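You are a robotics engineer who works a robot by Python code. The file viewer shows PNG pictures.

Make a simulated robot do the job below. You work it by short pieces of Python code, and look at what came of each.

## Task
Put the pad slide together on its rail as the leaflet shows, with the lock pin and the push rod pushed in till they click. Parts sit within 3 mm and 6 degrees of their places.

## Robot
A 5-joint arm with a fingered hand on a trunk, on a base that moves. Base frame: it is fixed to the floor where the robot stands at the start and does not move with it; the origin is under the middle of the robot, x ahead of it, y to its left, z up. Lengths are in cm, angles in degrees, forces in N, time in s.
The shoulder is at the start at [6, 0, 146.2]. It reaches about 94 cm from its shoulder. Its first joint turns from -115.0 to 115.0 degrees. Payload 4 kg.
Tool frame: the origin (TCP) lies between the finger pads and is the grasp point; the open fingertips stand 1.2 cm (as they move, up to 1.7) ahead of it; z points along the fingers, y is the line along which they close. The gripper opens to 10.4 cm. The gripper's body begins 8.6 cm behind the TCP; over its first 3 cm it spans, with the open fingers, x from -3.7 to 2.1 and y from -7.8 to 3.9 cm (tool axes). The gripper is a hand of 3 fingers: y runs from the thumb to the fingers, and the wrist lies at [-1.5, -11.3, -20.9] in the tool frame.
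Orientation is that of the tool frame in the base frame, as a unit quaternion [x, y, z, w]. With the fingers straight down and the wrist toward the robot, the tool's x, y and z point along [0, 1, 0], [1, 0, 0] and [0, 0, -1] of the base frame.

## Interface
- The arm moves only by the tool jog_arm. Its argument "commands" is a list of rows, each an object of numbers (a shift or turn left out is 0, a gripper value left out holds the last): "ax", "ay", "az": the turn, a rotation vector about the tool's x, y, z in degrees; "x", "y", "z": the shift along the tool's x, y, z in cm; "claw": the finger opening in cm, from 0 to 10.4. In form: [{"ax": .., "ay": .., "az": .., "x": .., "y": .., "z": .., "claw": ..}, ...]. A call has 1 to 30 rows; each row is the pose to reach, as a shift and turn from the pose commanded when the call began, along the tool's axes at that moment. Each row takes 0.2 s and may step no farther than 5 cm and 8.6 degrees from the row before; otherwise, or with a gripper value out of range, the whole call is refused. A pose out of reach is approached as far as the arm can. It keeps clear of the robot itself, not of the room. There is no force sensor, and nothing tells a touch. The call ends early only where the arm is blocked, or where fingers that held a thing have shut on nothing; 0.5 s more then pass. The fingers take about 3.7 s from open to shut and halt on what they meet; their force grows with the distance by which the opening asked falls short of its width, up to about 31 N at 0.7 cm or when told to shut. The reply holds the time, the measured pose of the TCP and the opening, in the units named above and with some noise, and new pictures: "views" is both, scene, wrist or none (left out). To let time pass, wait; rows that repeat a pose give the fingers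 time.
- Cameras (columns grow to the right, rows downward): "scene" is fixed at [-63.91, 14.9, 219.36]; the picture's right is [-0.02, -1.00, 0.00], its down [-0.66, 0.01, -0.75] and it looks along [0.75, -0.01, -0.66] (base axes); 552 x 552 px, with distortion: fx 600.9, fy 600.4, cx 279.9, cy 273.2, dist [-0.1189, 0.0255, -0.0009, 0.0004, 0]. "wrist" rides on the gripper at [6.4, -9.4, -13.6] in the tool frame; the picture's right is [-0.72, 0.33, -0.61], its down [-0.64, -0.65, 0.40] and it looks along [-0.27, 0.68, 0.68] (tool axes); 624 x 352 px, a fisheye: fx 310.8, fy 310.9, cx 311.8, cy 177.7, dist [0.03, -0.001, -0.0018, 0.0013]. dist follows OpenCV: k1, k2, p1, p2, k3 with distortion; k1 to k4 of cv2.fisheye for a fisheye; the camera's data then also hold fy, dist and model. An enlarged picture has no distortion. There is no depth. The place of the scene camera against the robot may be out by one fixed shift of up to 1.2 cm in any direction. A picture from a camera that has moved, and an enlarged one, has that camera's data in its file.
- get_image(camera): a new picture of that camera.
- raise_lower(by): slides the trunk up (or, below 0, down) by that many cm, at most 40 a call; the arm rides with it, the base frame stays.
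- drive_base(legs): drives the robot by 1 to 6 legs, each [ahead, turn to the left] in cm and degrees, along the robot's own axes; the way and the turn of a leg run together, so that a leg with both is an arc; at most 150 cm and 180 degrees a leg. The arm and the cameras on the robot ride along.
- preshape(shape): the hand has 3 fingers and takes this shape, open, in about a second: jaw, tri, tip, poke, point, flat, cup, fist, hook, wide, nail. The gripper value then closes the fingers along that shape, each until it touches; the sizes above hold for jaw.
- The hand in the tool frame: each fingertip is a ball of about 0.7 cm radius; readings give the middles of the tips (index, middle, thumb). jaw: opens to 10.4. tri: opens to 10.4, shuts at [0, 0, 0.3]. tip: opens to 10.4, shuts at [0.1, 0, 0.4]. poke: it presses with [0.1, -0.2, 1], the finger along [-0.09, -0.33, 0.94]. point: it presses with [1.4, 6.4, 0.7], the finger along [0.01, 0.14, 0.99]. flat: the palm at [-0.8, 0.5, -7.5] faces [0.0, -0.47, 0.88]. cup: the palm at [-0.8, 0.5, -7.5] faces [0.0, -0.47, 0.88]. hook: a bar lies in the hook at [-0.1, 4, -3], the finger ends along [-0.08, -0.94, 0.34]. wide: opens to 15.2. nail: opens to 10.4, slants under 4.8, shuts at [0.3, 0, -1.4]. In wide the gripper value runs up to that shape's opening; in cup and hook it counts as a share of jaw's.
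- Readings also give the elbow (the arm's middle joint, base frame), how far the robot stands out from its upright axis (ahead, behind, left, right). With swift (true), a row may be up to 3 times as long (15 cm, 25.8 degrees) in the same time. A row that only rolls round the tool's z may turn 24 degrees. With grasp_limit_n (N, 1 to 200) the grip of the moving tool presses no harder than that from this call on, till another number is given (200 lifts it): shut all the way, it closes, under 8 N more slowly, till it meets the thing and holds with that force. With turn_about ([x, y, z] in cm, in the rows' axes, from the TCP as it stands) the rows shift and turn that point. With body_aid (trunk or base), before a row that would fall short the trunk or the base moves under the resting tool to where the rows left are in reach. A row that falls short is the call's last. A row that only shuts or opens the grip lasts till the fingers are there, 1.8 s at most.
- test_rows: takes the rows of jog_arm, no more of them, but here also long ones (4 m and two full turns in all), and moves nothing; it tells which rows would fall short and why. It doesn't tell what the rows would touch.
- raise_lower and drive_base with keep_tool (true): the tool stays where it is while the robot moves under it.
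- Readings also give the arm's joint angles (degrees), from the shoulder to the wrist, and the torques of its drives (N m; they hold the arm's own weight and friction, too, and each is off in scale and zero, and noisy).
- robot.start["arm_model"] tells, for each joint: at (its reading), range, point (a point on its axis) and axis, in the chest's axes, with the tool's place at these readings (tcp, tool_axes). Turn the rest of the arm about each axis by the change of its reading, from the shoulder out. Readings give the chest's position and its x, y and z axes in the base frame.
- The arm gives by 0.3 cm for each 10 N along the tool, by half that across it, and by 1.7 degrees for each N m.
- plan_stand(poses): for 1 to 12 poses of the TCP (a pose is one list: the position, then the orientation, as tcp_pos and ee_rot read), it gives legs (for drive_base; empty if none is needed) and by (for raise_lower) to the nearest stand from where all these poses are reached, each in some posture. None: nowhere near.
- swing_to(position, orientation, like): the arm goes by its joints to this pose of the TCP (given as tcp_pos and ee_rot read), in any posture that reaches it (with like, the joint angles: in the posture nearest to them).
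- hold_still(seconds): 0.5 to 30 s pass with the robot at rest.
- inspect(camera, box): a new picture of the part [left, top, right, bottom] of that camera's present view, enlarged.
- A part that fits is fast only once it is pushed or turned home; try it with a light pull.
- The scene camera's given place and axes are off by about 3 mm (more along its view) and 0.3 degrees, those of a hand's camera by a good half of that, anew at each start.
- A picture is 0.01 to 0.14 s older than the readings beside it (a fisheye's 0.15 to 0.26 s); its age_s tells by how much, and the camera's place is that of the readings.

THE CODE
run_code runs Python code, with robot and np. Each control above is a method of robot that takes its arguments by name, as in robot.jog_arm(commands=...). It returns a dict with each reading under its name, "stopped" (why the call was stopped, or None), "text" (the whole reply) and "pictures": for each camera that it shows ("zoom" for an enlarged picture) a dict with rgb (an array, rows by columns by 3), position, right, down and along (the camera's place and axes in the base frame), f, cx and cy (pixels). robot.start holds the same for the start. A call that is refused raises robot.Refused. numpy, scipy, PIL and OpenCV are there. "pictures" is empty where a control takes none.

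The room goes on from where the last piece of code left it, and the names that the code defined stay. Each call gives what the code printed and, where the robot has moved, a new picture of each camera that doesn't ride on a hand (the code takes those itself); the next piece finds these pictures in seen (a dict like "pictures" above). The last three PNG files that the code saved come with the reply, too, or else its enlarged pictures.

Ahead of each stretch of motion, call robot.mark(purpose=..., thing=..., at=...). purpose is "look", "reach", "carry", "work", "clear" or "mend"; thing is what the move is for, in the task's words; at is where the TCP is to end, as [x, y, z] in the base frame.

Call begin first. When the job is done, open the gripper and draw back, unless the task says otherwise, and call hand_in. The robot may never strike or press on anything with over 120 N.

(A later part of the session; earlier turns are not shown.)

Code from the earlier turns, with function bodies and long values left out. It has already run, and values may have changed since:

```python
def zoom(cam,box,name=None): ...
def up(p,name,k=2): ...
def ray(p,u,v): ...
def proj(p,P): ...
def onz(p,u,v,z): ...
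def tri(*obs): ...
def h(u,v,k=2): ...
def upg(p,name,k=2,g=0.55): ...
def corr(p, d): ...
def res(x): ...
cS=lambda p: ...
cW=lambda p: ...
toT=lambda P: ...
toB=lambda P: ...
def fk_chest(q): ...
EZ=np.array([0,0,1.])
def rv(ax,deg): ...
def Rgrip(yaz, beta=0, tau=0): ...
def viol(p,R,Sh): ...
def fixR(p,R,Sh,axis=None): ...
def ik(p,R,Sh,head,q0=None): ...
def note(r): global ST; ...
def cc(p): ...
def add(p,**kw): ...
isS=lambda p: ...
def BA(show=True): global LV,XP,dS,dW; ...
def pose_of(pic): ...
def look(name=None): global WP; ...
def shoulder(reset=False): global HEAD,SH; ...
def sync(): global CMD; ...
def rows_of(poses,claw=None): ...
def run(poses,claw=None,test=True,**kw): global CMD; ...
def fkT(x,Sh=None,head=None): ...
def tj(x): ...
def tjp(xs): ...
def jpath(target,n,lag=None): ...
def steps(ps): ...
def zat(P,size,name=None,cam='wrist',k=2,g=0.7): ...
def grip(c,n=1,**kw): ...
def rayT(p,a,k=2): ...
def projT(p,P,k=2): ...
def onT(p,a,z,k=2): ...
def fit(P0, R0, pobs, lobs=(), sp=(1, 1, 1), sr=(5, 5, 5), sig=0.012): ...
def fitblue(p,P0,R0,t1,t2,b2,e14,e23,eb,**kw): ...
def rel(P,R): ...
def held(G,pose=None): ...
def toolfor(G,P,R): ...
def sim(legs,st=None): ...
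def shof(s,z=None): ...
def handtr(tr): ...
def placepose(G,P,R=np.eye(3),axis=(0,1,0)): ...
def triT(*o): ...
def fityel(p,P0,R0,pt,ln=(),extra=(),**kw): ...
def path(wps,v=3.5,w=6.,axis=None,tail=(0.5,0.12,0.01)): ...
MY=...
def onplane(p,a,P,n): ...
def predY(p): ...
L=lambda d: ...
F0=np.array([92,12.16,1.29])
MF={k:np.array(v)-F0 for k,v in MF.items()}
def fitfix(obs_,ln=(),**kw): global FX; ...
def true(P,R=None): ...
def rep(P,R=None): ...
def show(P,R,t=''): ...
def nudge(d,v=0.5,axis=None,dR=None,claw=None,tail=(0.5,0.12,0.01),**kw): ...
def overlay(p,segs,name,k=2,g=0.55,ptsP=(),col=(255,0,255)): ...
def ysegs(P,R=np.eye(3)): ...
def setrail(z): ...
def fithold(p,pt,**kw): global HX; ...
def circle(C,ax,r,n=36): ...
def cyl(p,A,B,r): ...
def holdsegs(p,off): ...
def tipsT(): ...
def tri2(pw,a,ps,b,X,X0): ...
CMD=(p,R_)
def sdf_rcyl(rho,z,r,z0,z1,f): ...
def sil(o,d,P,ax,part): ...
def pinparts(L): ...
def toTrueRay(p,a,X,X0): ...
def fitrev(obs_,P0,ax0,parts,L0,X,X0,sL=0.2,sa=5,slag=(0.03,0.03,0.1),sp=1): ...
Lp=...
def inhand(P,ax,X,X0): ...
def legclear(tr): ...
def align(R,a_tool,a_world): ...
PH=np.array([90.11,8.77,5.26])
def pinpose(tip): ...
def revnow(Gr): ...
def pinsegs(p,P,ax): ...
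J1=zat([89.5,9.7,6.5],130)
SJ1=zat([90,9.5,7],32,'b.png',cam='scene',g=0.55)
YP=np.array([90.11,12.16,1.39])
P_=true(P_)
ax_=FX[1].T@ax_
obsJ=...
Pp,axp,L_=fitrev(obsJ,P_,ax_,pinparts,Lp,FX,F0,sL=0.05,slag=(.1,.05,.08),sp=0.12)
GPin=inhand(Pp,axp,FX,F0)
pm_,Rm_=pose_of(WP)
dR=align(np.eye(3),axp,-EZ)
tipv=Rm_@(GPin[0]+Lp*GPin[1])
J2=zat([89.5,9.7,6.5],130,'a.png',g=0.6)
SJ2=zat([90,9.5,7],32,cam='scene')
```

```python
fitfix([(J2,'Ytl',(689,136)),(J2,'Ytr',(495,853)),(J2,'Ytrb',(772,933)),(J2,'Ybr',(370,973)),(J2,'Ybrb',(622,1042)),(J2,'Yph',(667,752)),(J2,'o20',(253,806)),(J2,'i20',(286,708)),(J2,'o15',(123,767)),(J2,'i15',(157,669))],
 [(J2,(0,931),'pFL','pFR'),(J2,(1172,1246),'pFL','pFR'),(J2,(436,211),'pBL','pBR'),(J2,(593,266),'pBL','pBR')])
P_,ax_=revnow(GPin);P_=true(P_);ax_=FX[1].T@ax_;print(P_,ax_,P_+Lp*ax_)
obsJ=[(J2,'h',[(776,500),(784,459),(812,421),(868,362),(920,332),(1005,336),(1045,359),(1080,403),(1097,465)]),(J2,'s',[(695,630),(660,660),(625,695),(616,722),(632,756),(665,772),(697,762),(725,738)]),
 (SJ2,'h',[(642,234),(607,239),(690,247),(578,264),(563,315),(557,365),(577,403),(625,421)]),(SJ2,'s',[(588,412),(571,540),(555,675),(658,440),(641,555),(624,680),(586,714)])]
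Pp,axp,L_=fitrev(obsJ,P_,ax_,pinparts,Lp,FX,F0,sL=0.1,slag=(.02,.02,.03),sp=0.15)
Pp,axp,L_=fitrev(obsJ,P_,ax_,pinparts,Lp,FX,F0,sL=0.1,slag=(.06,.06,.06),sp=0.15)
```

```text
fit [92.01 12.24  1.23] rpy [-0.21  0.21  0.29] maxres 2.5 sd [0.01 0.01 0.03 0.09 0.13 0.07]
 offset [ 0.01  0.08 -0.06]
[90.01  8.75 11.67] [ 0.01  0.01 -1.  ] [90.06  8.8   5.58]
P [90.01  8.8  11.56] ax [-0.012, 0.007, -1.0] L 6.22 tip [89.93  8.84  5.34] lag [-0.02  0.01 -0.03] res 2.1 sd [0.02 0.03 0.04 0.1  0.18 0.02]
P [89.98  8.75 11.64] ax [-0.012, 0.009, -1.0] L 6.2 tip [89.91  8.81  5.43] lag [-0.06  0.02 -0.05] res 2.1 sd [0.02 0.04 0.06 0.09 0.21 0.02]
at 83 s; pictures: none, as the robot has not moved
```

```python
Lp=6.2
robot.mark(purpose='work',thing='lock pin into its hole',at=toB(CMD[0]+[0.2,0,-5.1]).round(1).tolist())
run(path([(CMD[0]+[0.2,-0.03,-0.05],CMD[1]),(CMD[0]+[0.25,-0.04,-0.25],CMD[1])],v=0.3,axis=EZ,tail=(0.6,0.1,0.01)))
J3=zat([89.5,9.7,6.5],130,'a.png',g=0.6)
SJ3=zat([90,9.5,7],32,cam='scene');overlay(SJ3,pinsegs(SJ3,PH+[0,0,Lp-0.1],-EZ)+circle(PH,EZ,.45),'b.png')
```

```text
t 84.1 stop None tcpT [90.5   8.56 10.97] open 0.97 base [ 90.22 -40.2 ] 29.86 q [-63.   60.5 122.3 -41.2  20.8] tq [ -0.45 -16.91  -1.06  -0.67  -0.02]
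rows 5 meas [90.52  8.64 11.09] err [-0.13  0.15  0.01] [ 0.3  -0.01  0.09]
at 84 s; pictures: scene, a.png, b.png
```

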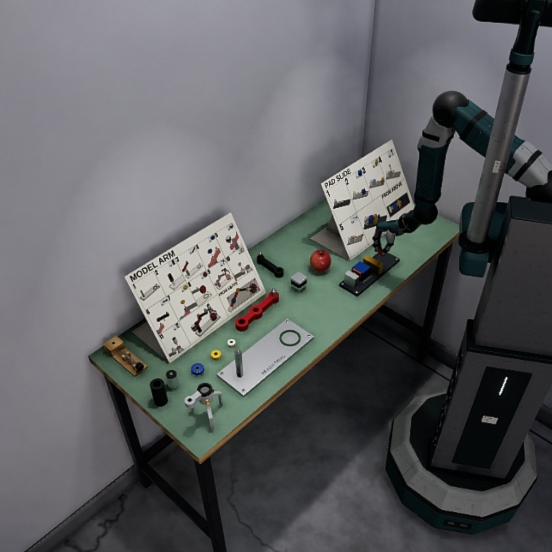

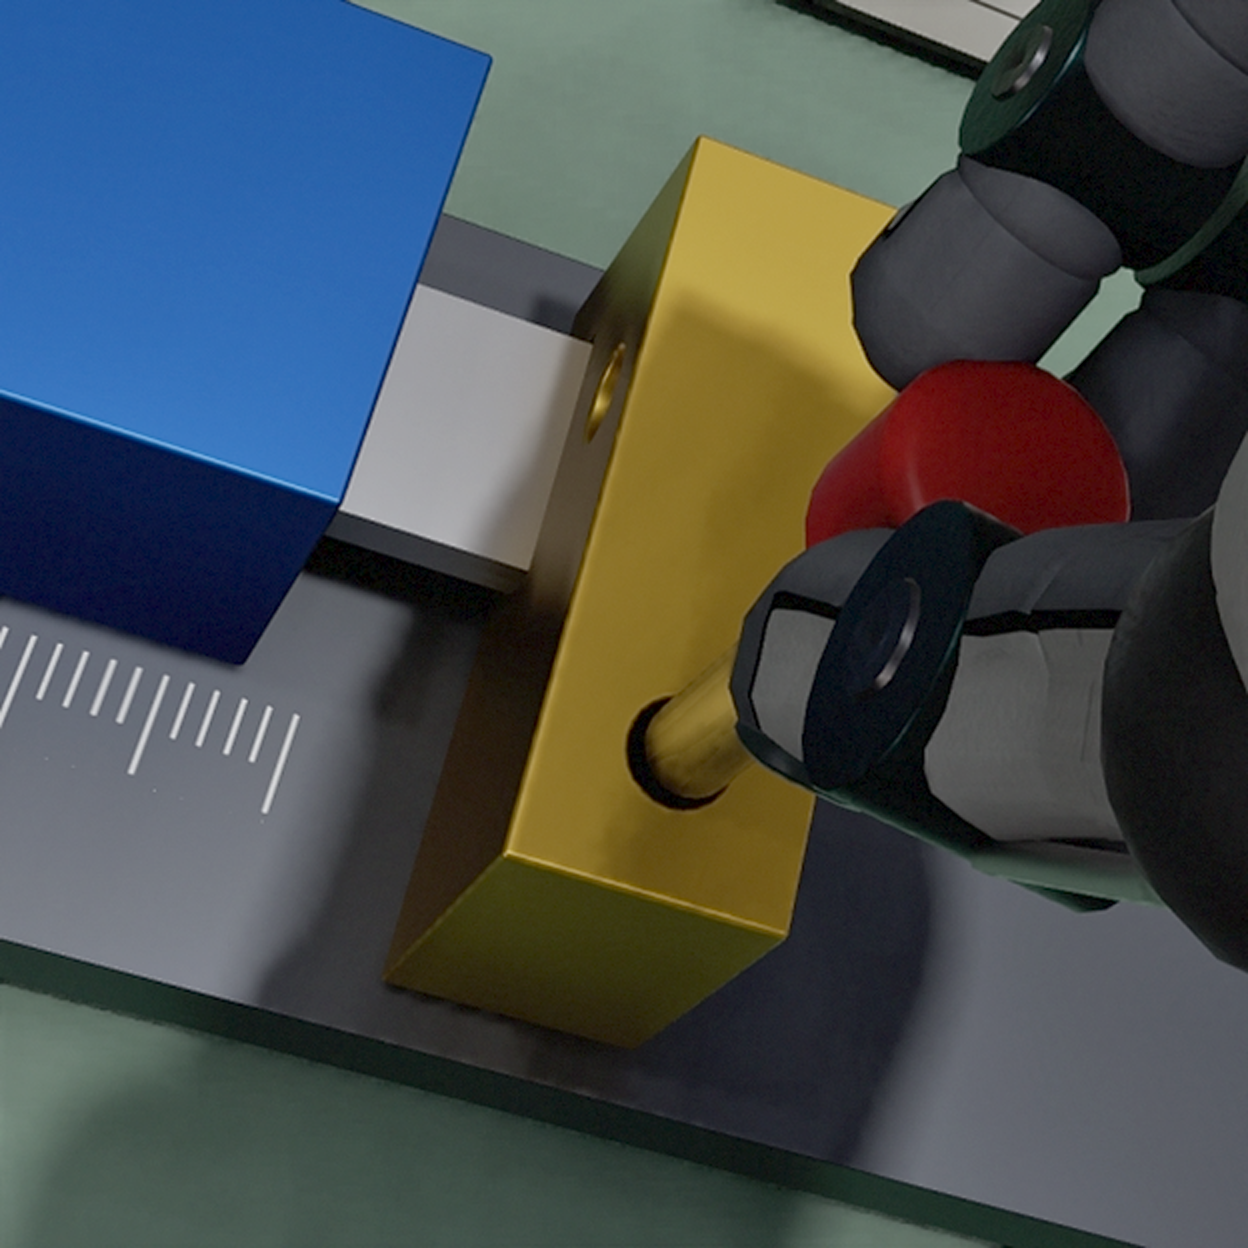

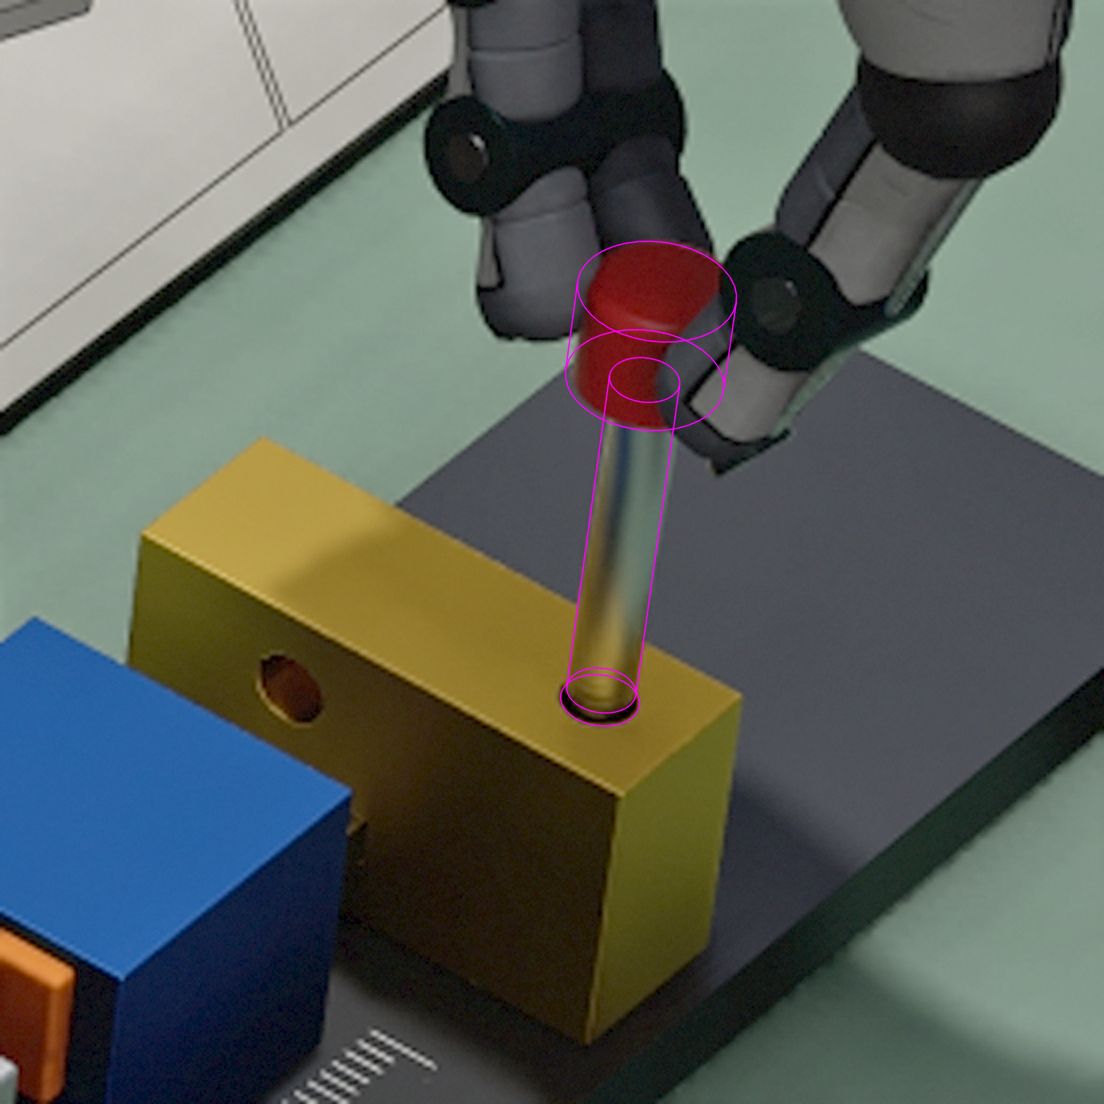

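```python
nudge([-0.08,0.02,-4.3],v=0.7,axis=EZ)
print(ST['fingertips'])
J4=zat([89.5,9.7,5],130,'a.png',g=0.6)
SJ4=zat([90,9.5,5.5],32,cam='scene');overlay(SJ4,cyl(SJ4,PH+[0,0,1.3],PH,0.89)+ysegs(YP),'b.png')
```

```text
t 86.0 stop None tcpT [90.48  8.56  7.05] open 1.1 base [ 90.21 -40.19] 29.86 q [-62.9  67.5 117.3 -43.4  20.8] tq [  1.6  -13.39  -0.97   0.26  -0.32]
rows 9 meas [90.59  8.74  7.11] err [0.03 0.24 0.32] [ 0.44  0.01 -0.06]
[[0.54, 1.02, 0.29], [-1.18, 0.89, 0.29], [0.05, -1.51, 0.34]]
at 86 s; pictures: scene, a.png, b.png
```

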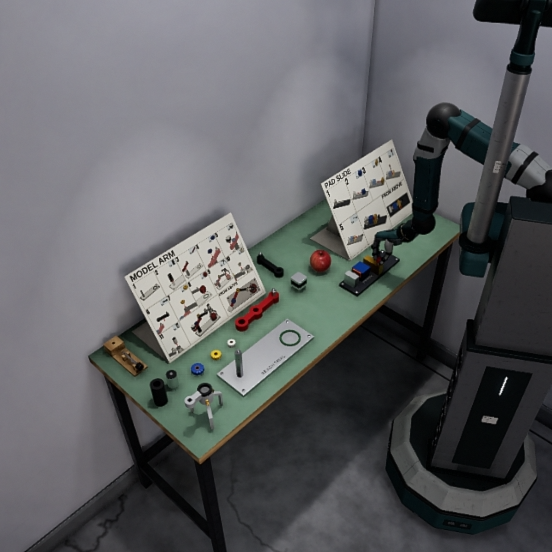

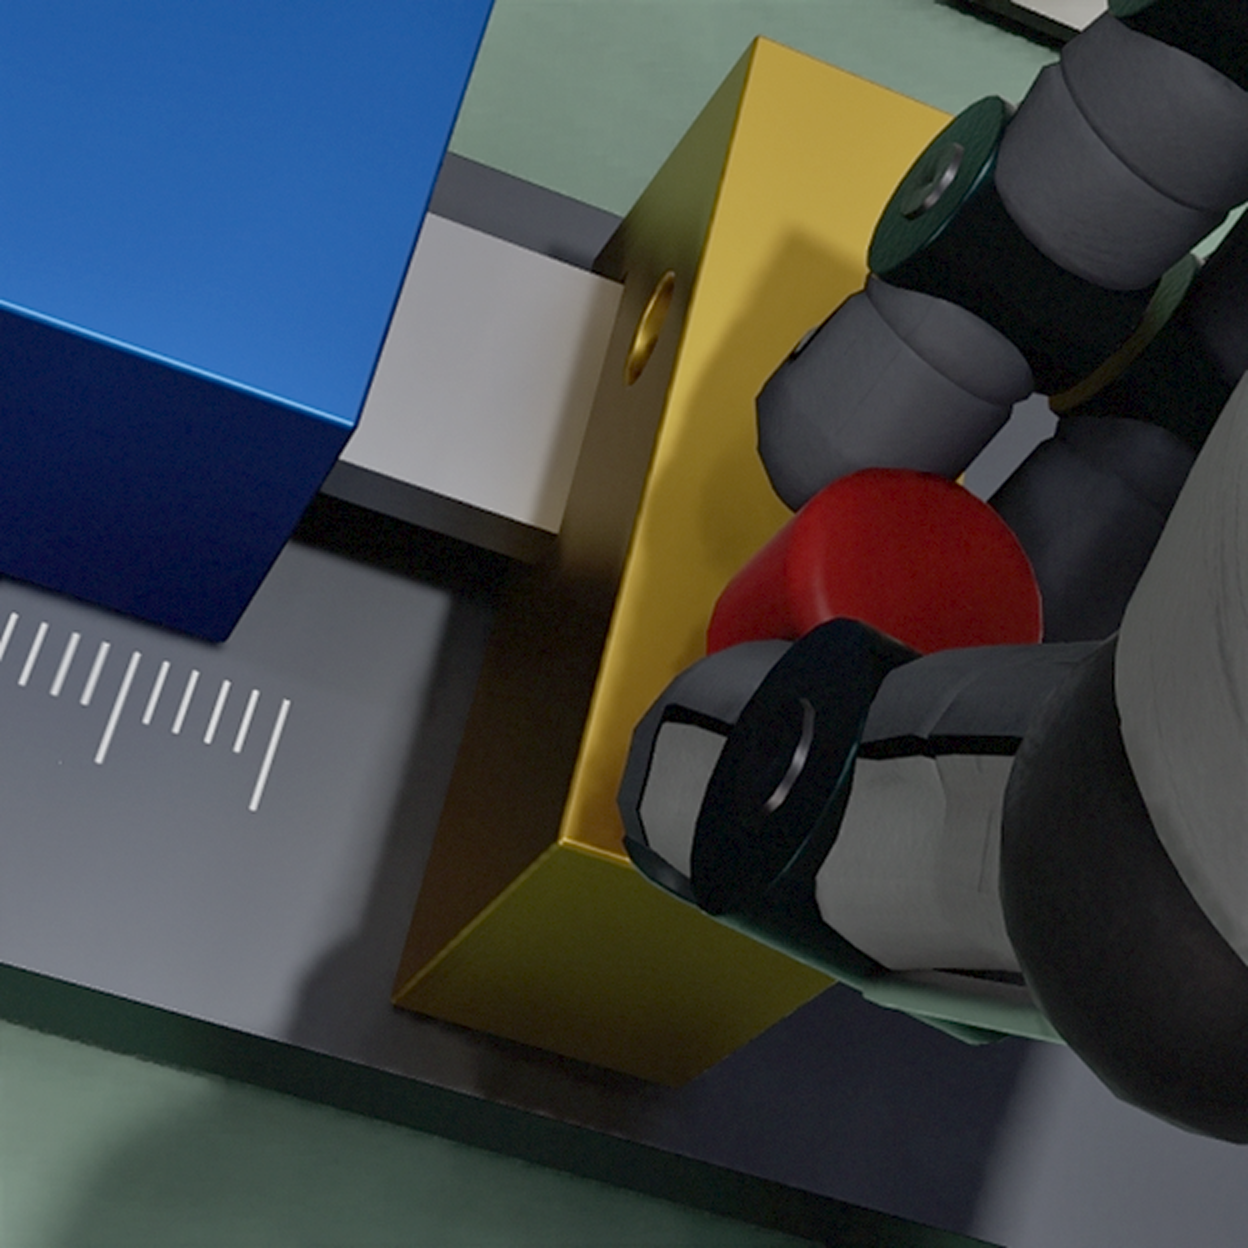

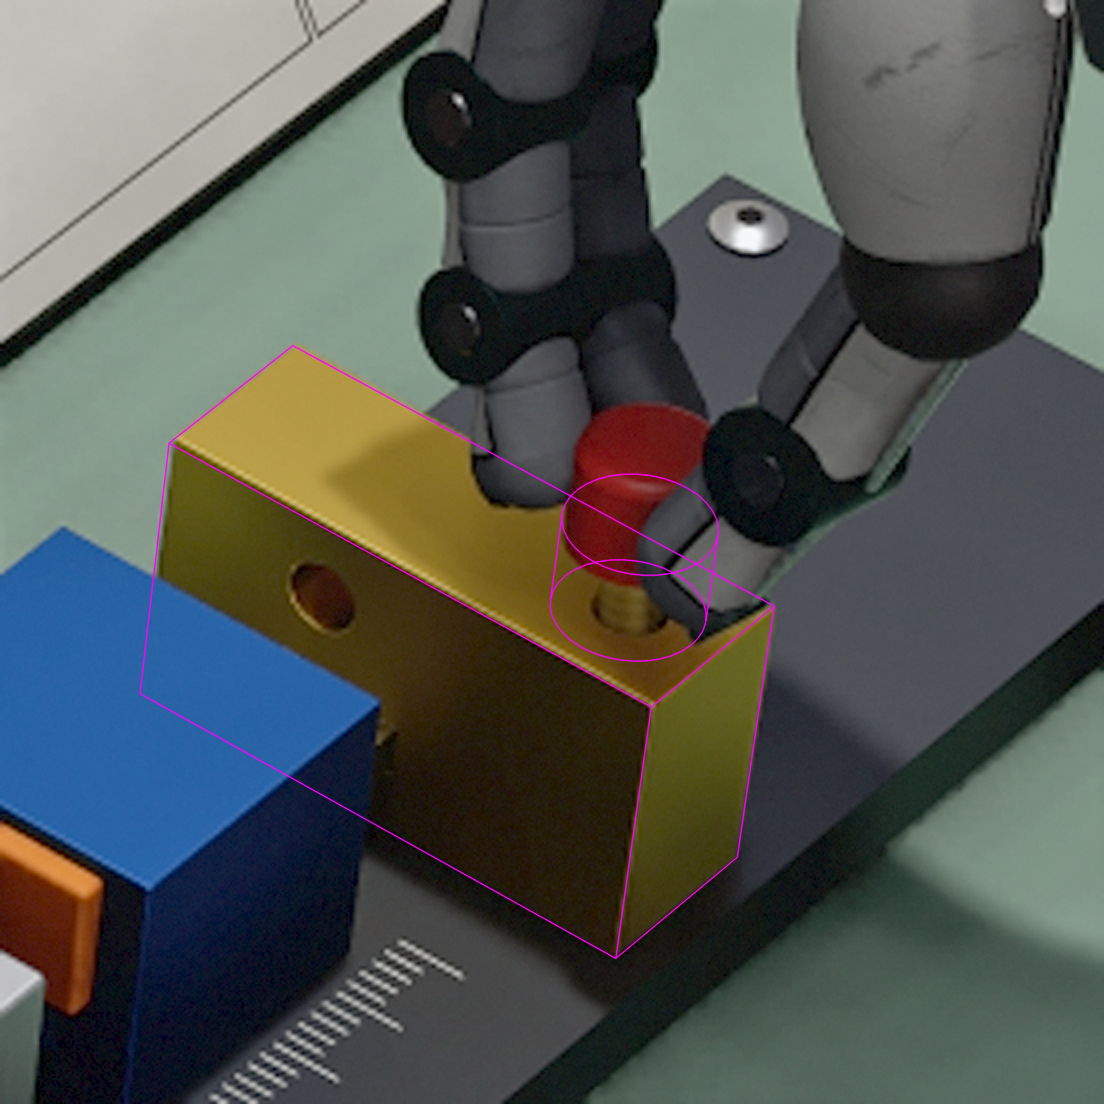

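```python
MF['Bt3']=np.array([86.89,9.92,5.26])-F0
fitfix([(J4,'o20',(253,810)),(J4,'i20',(287,700)),(J4,'o15',(99,763)),(J4,'i15',(137,652)),(J4,'Bt3',(355,429))],
 [(J4,(0,962),'pFL','pFR'),(J4,(940,1246),'pFL','pFR'),(J4,(448,150),'pBL','pBR'),(J4,(623,217),'pBL','pBR'),(J4,(429,212),'railB','railB0'),(J4,(623,285),'railB','railB0'),(J4,(339,459),'railF','railF0'),(J4,(557,533),'railF','railF0')],sr=(.2,.2,.3))
PY9,RY9=fityel(J4,*rep(YP,np.eye(3)),dict(tl=(757,34),tr=(562,842),br=(390,1002),brb=(680,1089)),sr=(1,.5,1))
show(*true(PY9,RY9))
print([onT(SJ4,a,z) for a,z in [((175,439),5.26),((295,345),5.26),((655,704),5.26),((776,604),5.26),((618,956),1.39)]])
Pp2,axp2,L_=fitrev([(J4,'h',[(707,645),(715,604),(745,561),(797,512),(860,472),(945,476),(990,505),(1025,550),(1042,615)]),
 (SJ4,'h',[(648,404),(612,409),(695,415),(584,433),(571,485),(565,535),(585,567),(630,582)]),(SJ4,'s',[(598,585),(596,607)])],PH+[0,0,2.4],[0,0,-1],pinparts,Lp,FX,F0,sL=0.1,slag=(.02,.02,.03),sp=0.3,sa=1.5)
```

```text
fit [92.25 12.13  1.25] rpy [-0.07  0.12 -0.95] maxres 2.8 sd [0.01 0.02 0.03 0.11 0.14 0.11]
 offset [ 0.25 -0.03 -0.04]
fit [90.34 12.31  1.23] rpy [ 0.36  0.87 -0.07] maxres 0.7 sd [0.02 0.02 0.04 0.2  0.19 0.14]
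 [90.09 12.31  1.26] [0.43 0.75 0.88]
[array([89.01, 14.42,  5.26]), array([91.32, 14.41,  5.26]), array([88.98,  7.56,  5.26]), array([91.34,  7.57,  5.26]), array([88.96,  7.57,  1.39])]
P [90.2   8.8   7.74] ax [-0.028, 0.004, -1.0] L 6.2 tip [90.03  8.82  1.54] lag [-0.01 -0.05 -0.08] res 1.6 sd [0.02 0.03 0.04 0.62 1.08 0.1 ]
at 86 s; pictures: none, as the robot has not moved
```

```python
run(path([(CMD[0]+[-0.18,-0.04,0.0],CMD[1]),(CMD[0]+[-0.2,-0.05,-0.25],CMD[1])],v=0.3,axis=EZ,tail=(0.6,0.1,0.01)),claw=0,grasp_limit_n=20)
print(ST['fingertips'])
J5=zat([89.5,9.7,5],130,'a.png',g=0.6)
SJ5=zat([90,9.5,5.5],32,cam='scene');overlay(SJ5,cyl(SJ5,PH+[0,0,1.3],PH,0.89)+ysegs(YP),'b.png')
```

```text
t 87.1 stop None tcpT [90.28  8.41  6.66] open 0.99 base [ 90.23 -40.19] 29.86 q [-63.2  68.1 117.  -43.5  21. ] tq [ -0.04 -14.03  -1.07  -0.14  -0.16]
rows 5 meas [90.4   8.69  6.74] err [0.03 0.23 0.21] [ 0.32  0.12 -0.21]
[[0.54, 0.9, 0.27], [-1.02, 1.0, 0.34], [-0.06, -1.4, 0.27]]
at 87 s; pictures: scene, a.png, b.png
```

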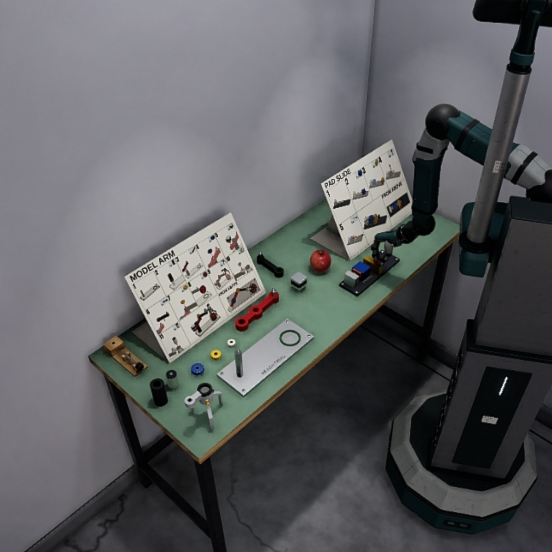

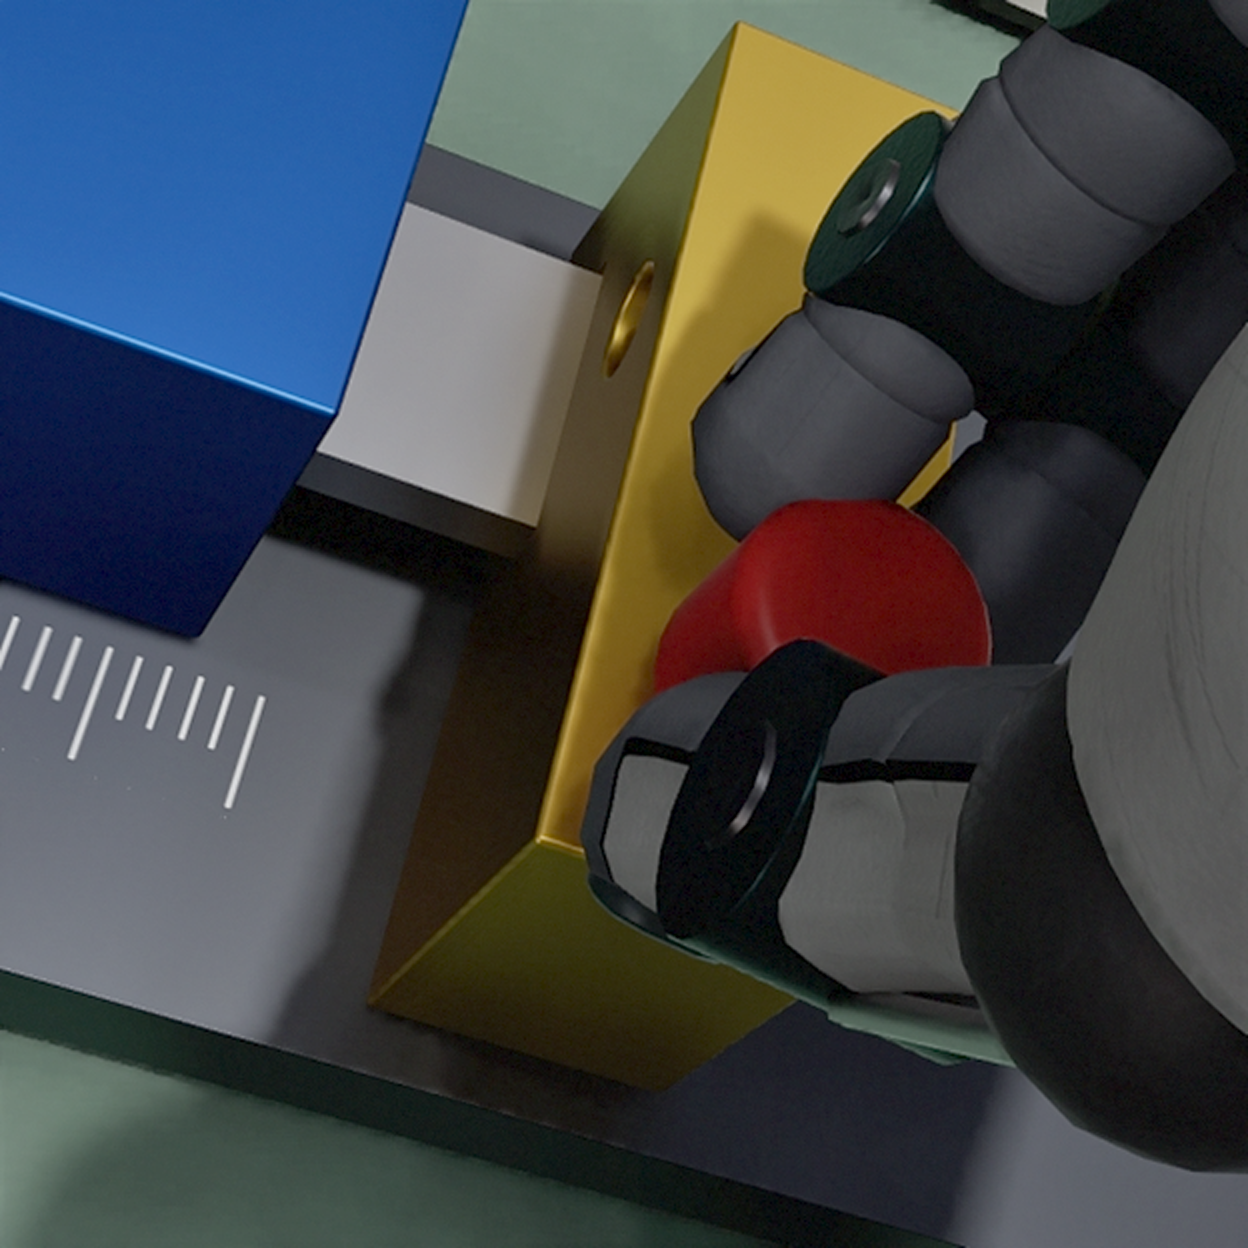

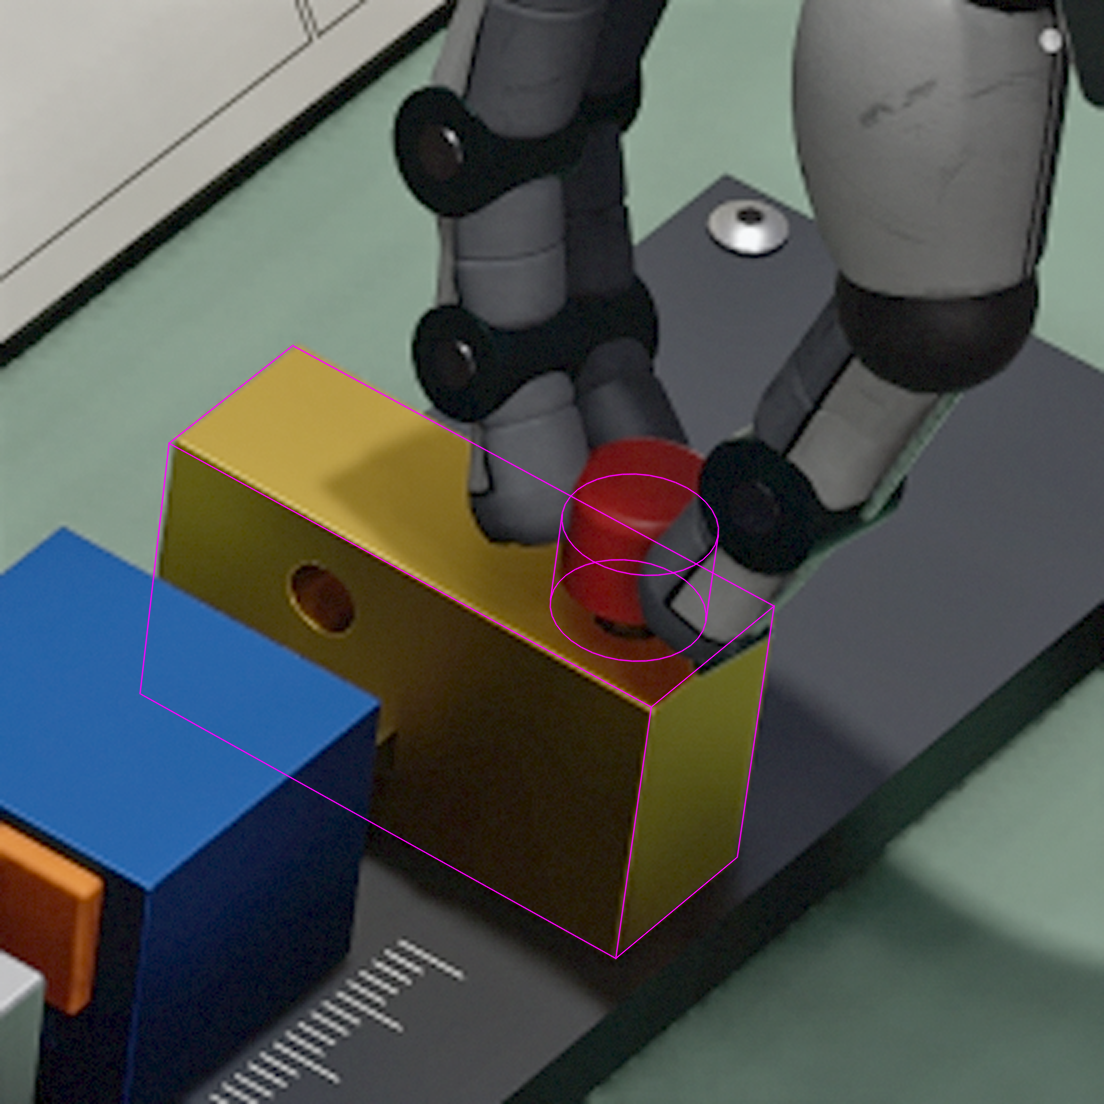

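```python
nudge([-0.06,0,-0.8],v=0.3,axis=EZ,tail=(0.6,0.1,0.01))
print(ST['fingertips'])
J6=zat([89.5,9.7,5],130,'a.png',g=0.6)
SJ6=zat([90,9.5,5.5],32,cam='scene');overlay(SJ6,cyl(SJ6,PH+[0,0,1.3],PH,0.89)+ysegs(YP),'b.png')
```

```text
t 88.6 stop None tcpT [90.38  8.57  6.42] open 1.08 base [ 90.21 -40.19] 29.86 q [-63.1  68.8 116.3 -43.5  20.5] tq [  2.37 -10.25  -0.82   0.9   -0.34]
rows 6 meas [90.44  8.79  6.48] err [0.13 0.33 0.75] [ 0.36 -0.04  0.03]
[[0.54, 0.9, 0.27], [-1.07, 0.89, 0.28], [0.01, -1.59, 0.31]]
at 89 s; pictures: scene, a.png, b.png
```

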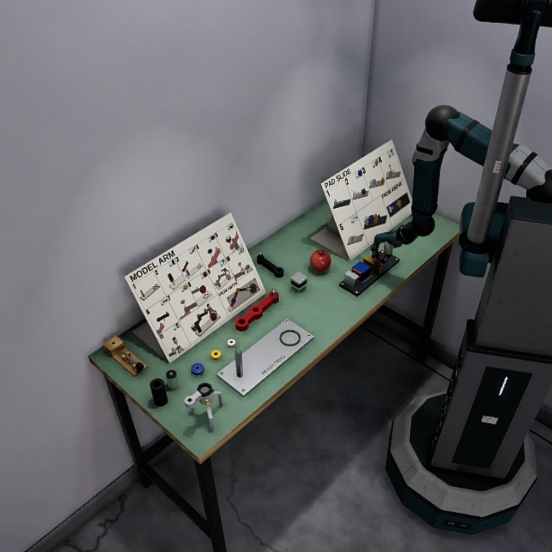

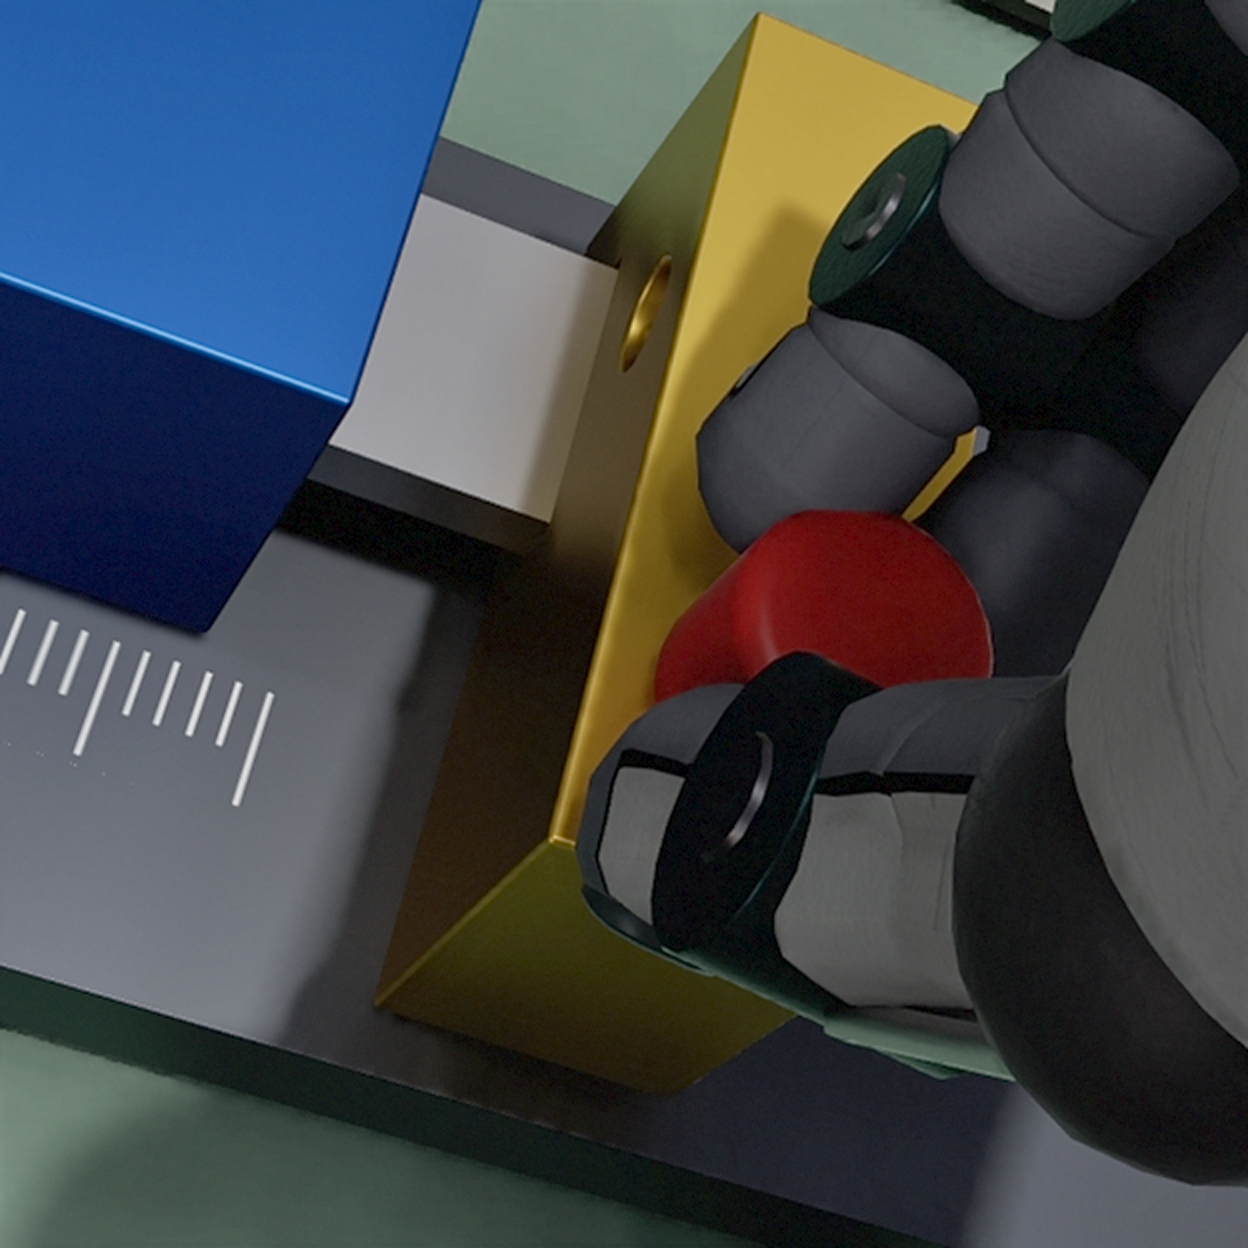

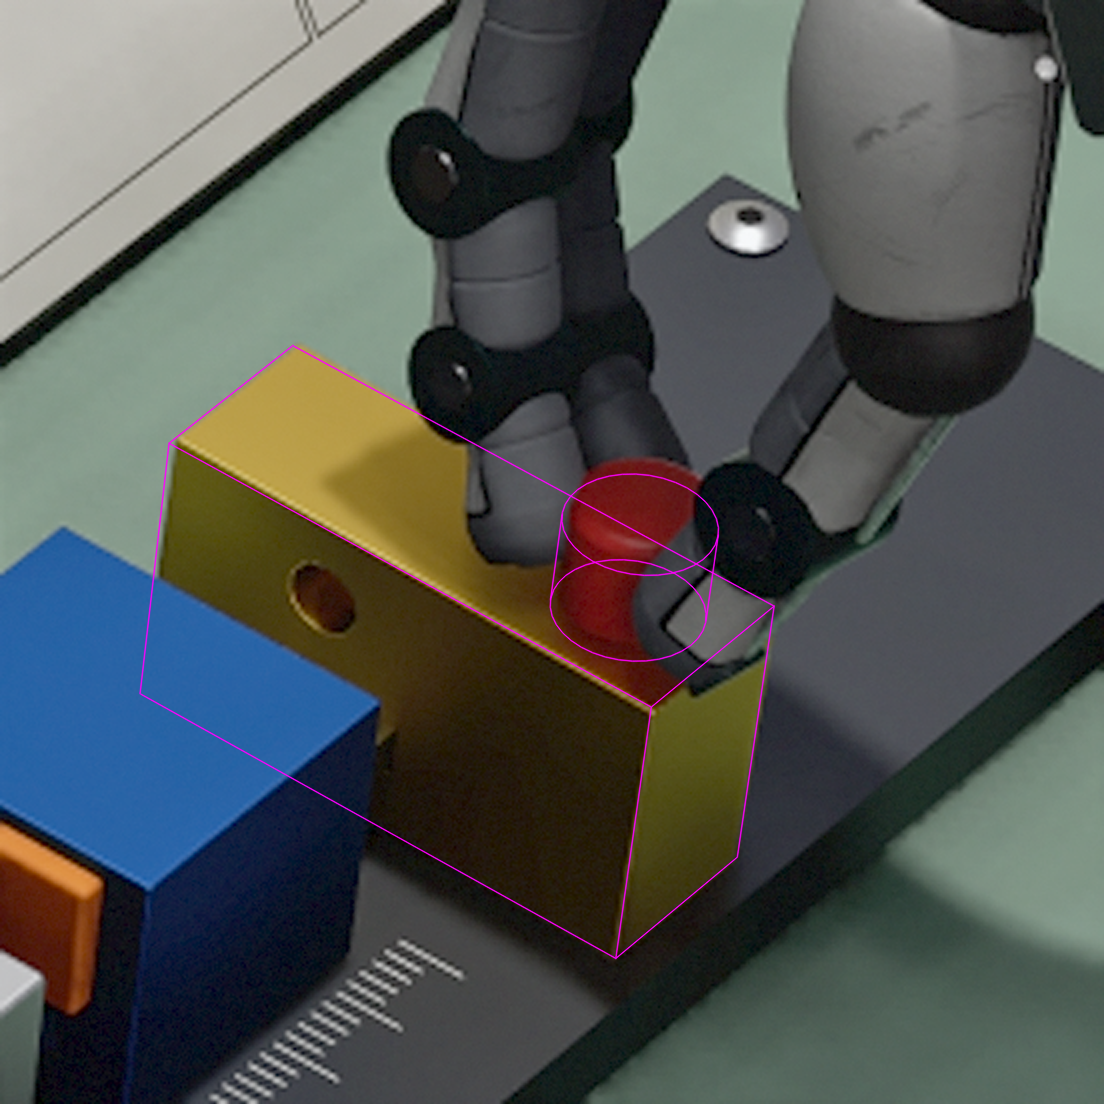

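```python
nudge([-0.2,-0.08,-0.45],v=0.25,axis=EZ,tail=(0.6,0.1,0.01),claw=0,grasp_limit_n=26)
print(ST['fingertips'])
J7=zat([89.5,9.7,5],130,'a.png',g=0.6)
SJ7=zat([90,9.5,5.5],32,cam='scene');overlay(SJ7,cyl(SJ7,PH+[0,0,1.3],PH,0.89)+ysegs(YP),'b.png')
```

```text
t 89.6 stop None tcpT [90.37  8.51  6.24] open 0.99 base [ 90.23 -40.19] 29.86 q [-63.2  69.1 116.1 -43.9  20.6] tq [-0.59 -8.39  0.98  1.64 -0.18]
rows 5 meas [90.34  8.58  6.29] err [0.24 0.2  1.01] [ 0.72 -0.14 -0.16]
[[0.95, 0.69, 0.17], [-1.11, 0.8, 0.17], [0.16, -1.46, 0.3]]
at 90 s; pictures: scene, a.png, b.png
```

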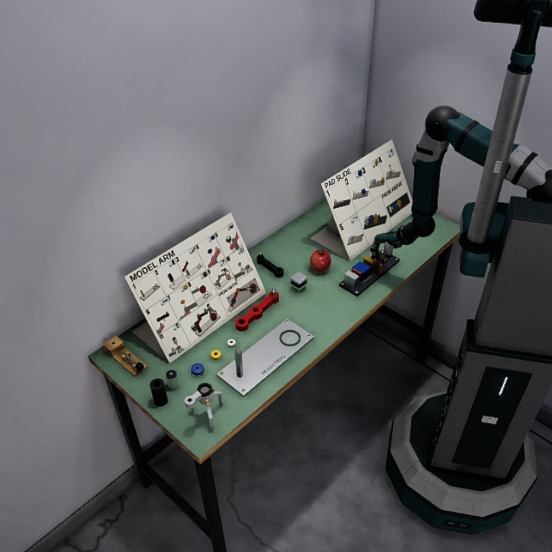

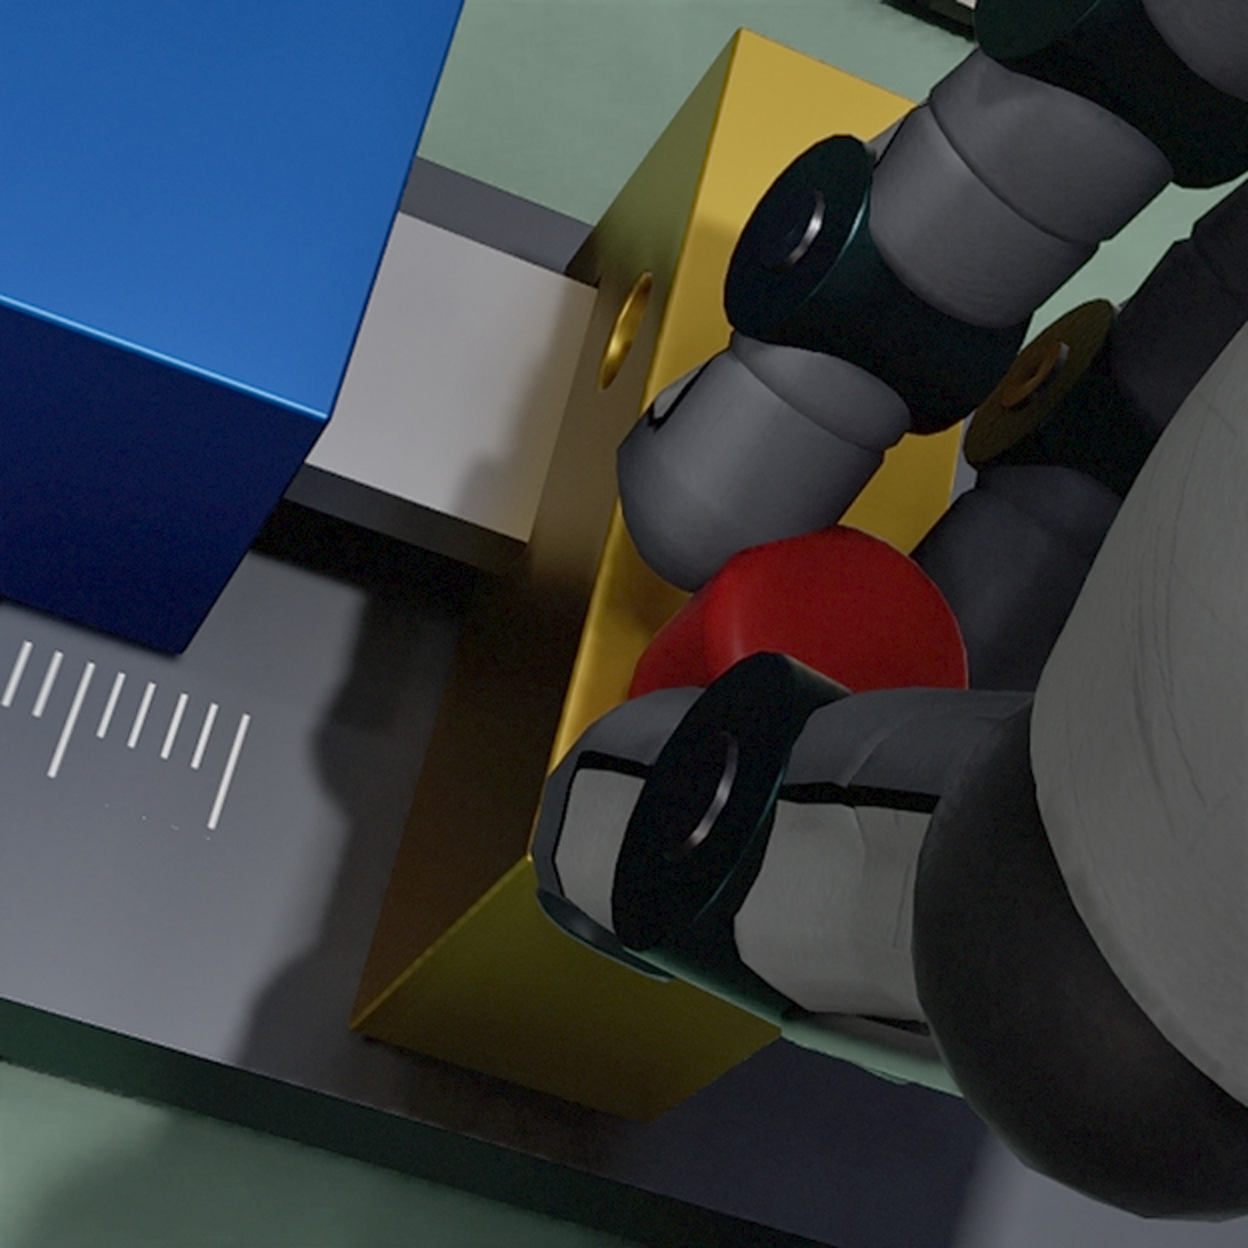

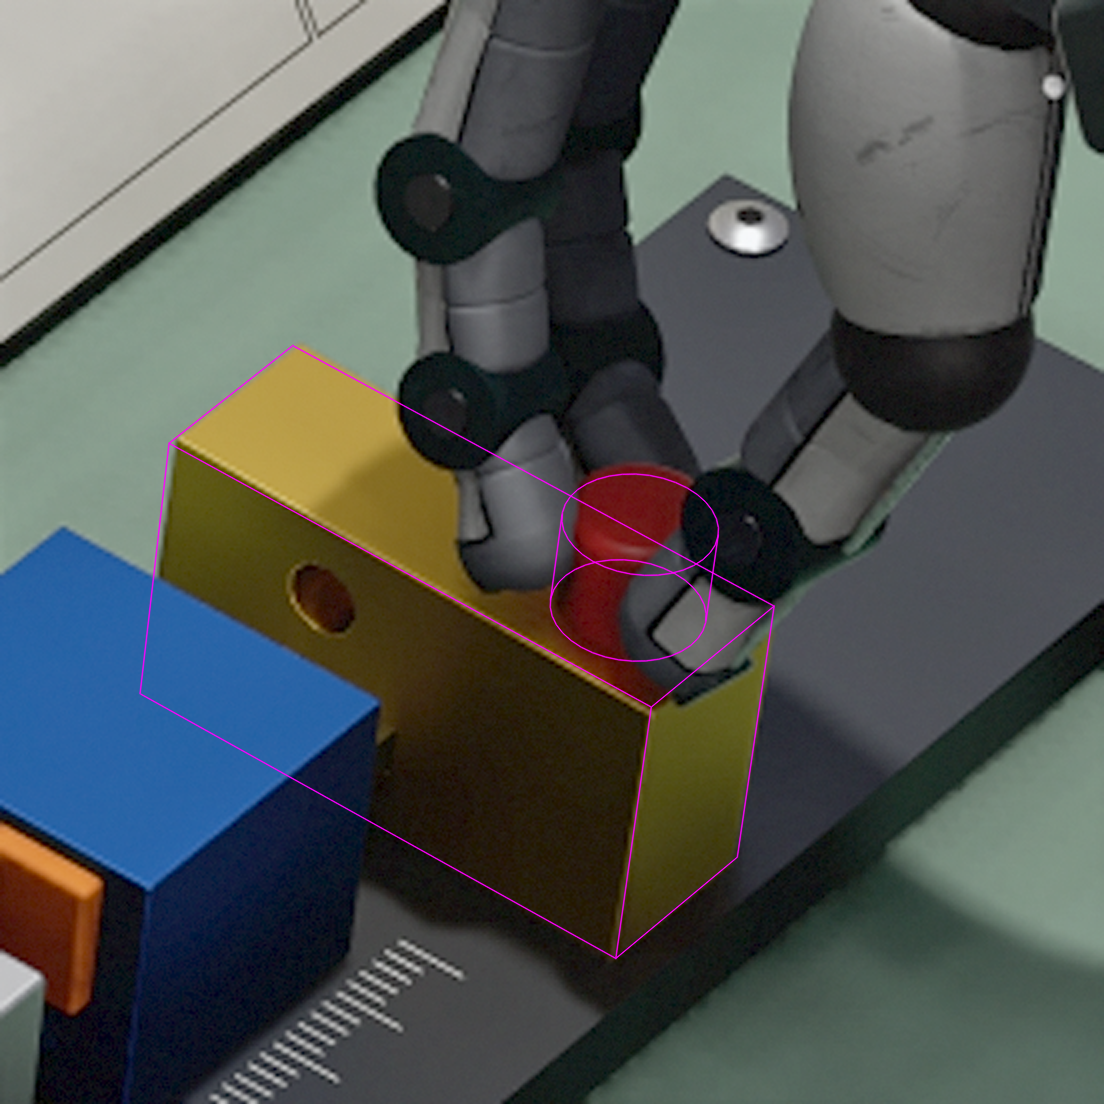

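```python
p=CMD[0]+[0.25,0.1,1.0];R_=fixR(p,CMD[1],SH,EZ)[0]
p2=CMD[0]+[0.12,0.05,0.55]
note(robot.jog_arm(commands=rows_of([(p2,R_),(p,R_),(p,R_)],[0,0,3.0])));CMD=(p,R_);shoulder();print(look()[0],ST['fingertips'])
J8=zat([90,9,5.5],80,'a.png',g=0.5)
SJ8=zat([90,9.5,5.5],32,cam='scene');overlay(SJ8,cyl(SJ8,PH+[0,0,1.3],PH,0.89)+ysegs(YP),'b.png');upg(SJ8,'c.png',2,0.5)
```

```text
t 91.5 stop None tcpT [90.49  8.41  6.35] open 3.29 base [ 90.22 -40.2 ] 29.86 q [-63.   68.7 116.5 -43.7  20.5] tq [ -0.06 -15.54  -0.78  -0.25  -0.04]
[90.41  8.57  6.48] [[0.63, 2.22, 0.41], [-1.08, 2.46, 0.3], [-0.05, -2.34, 0.26]]
at 91 s; pictures: scene, a.png, b.png, c.png
```

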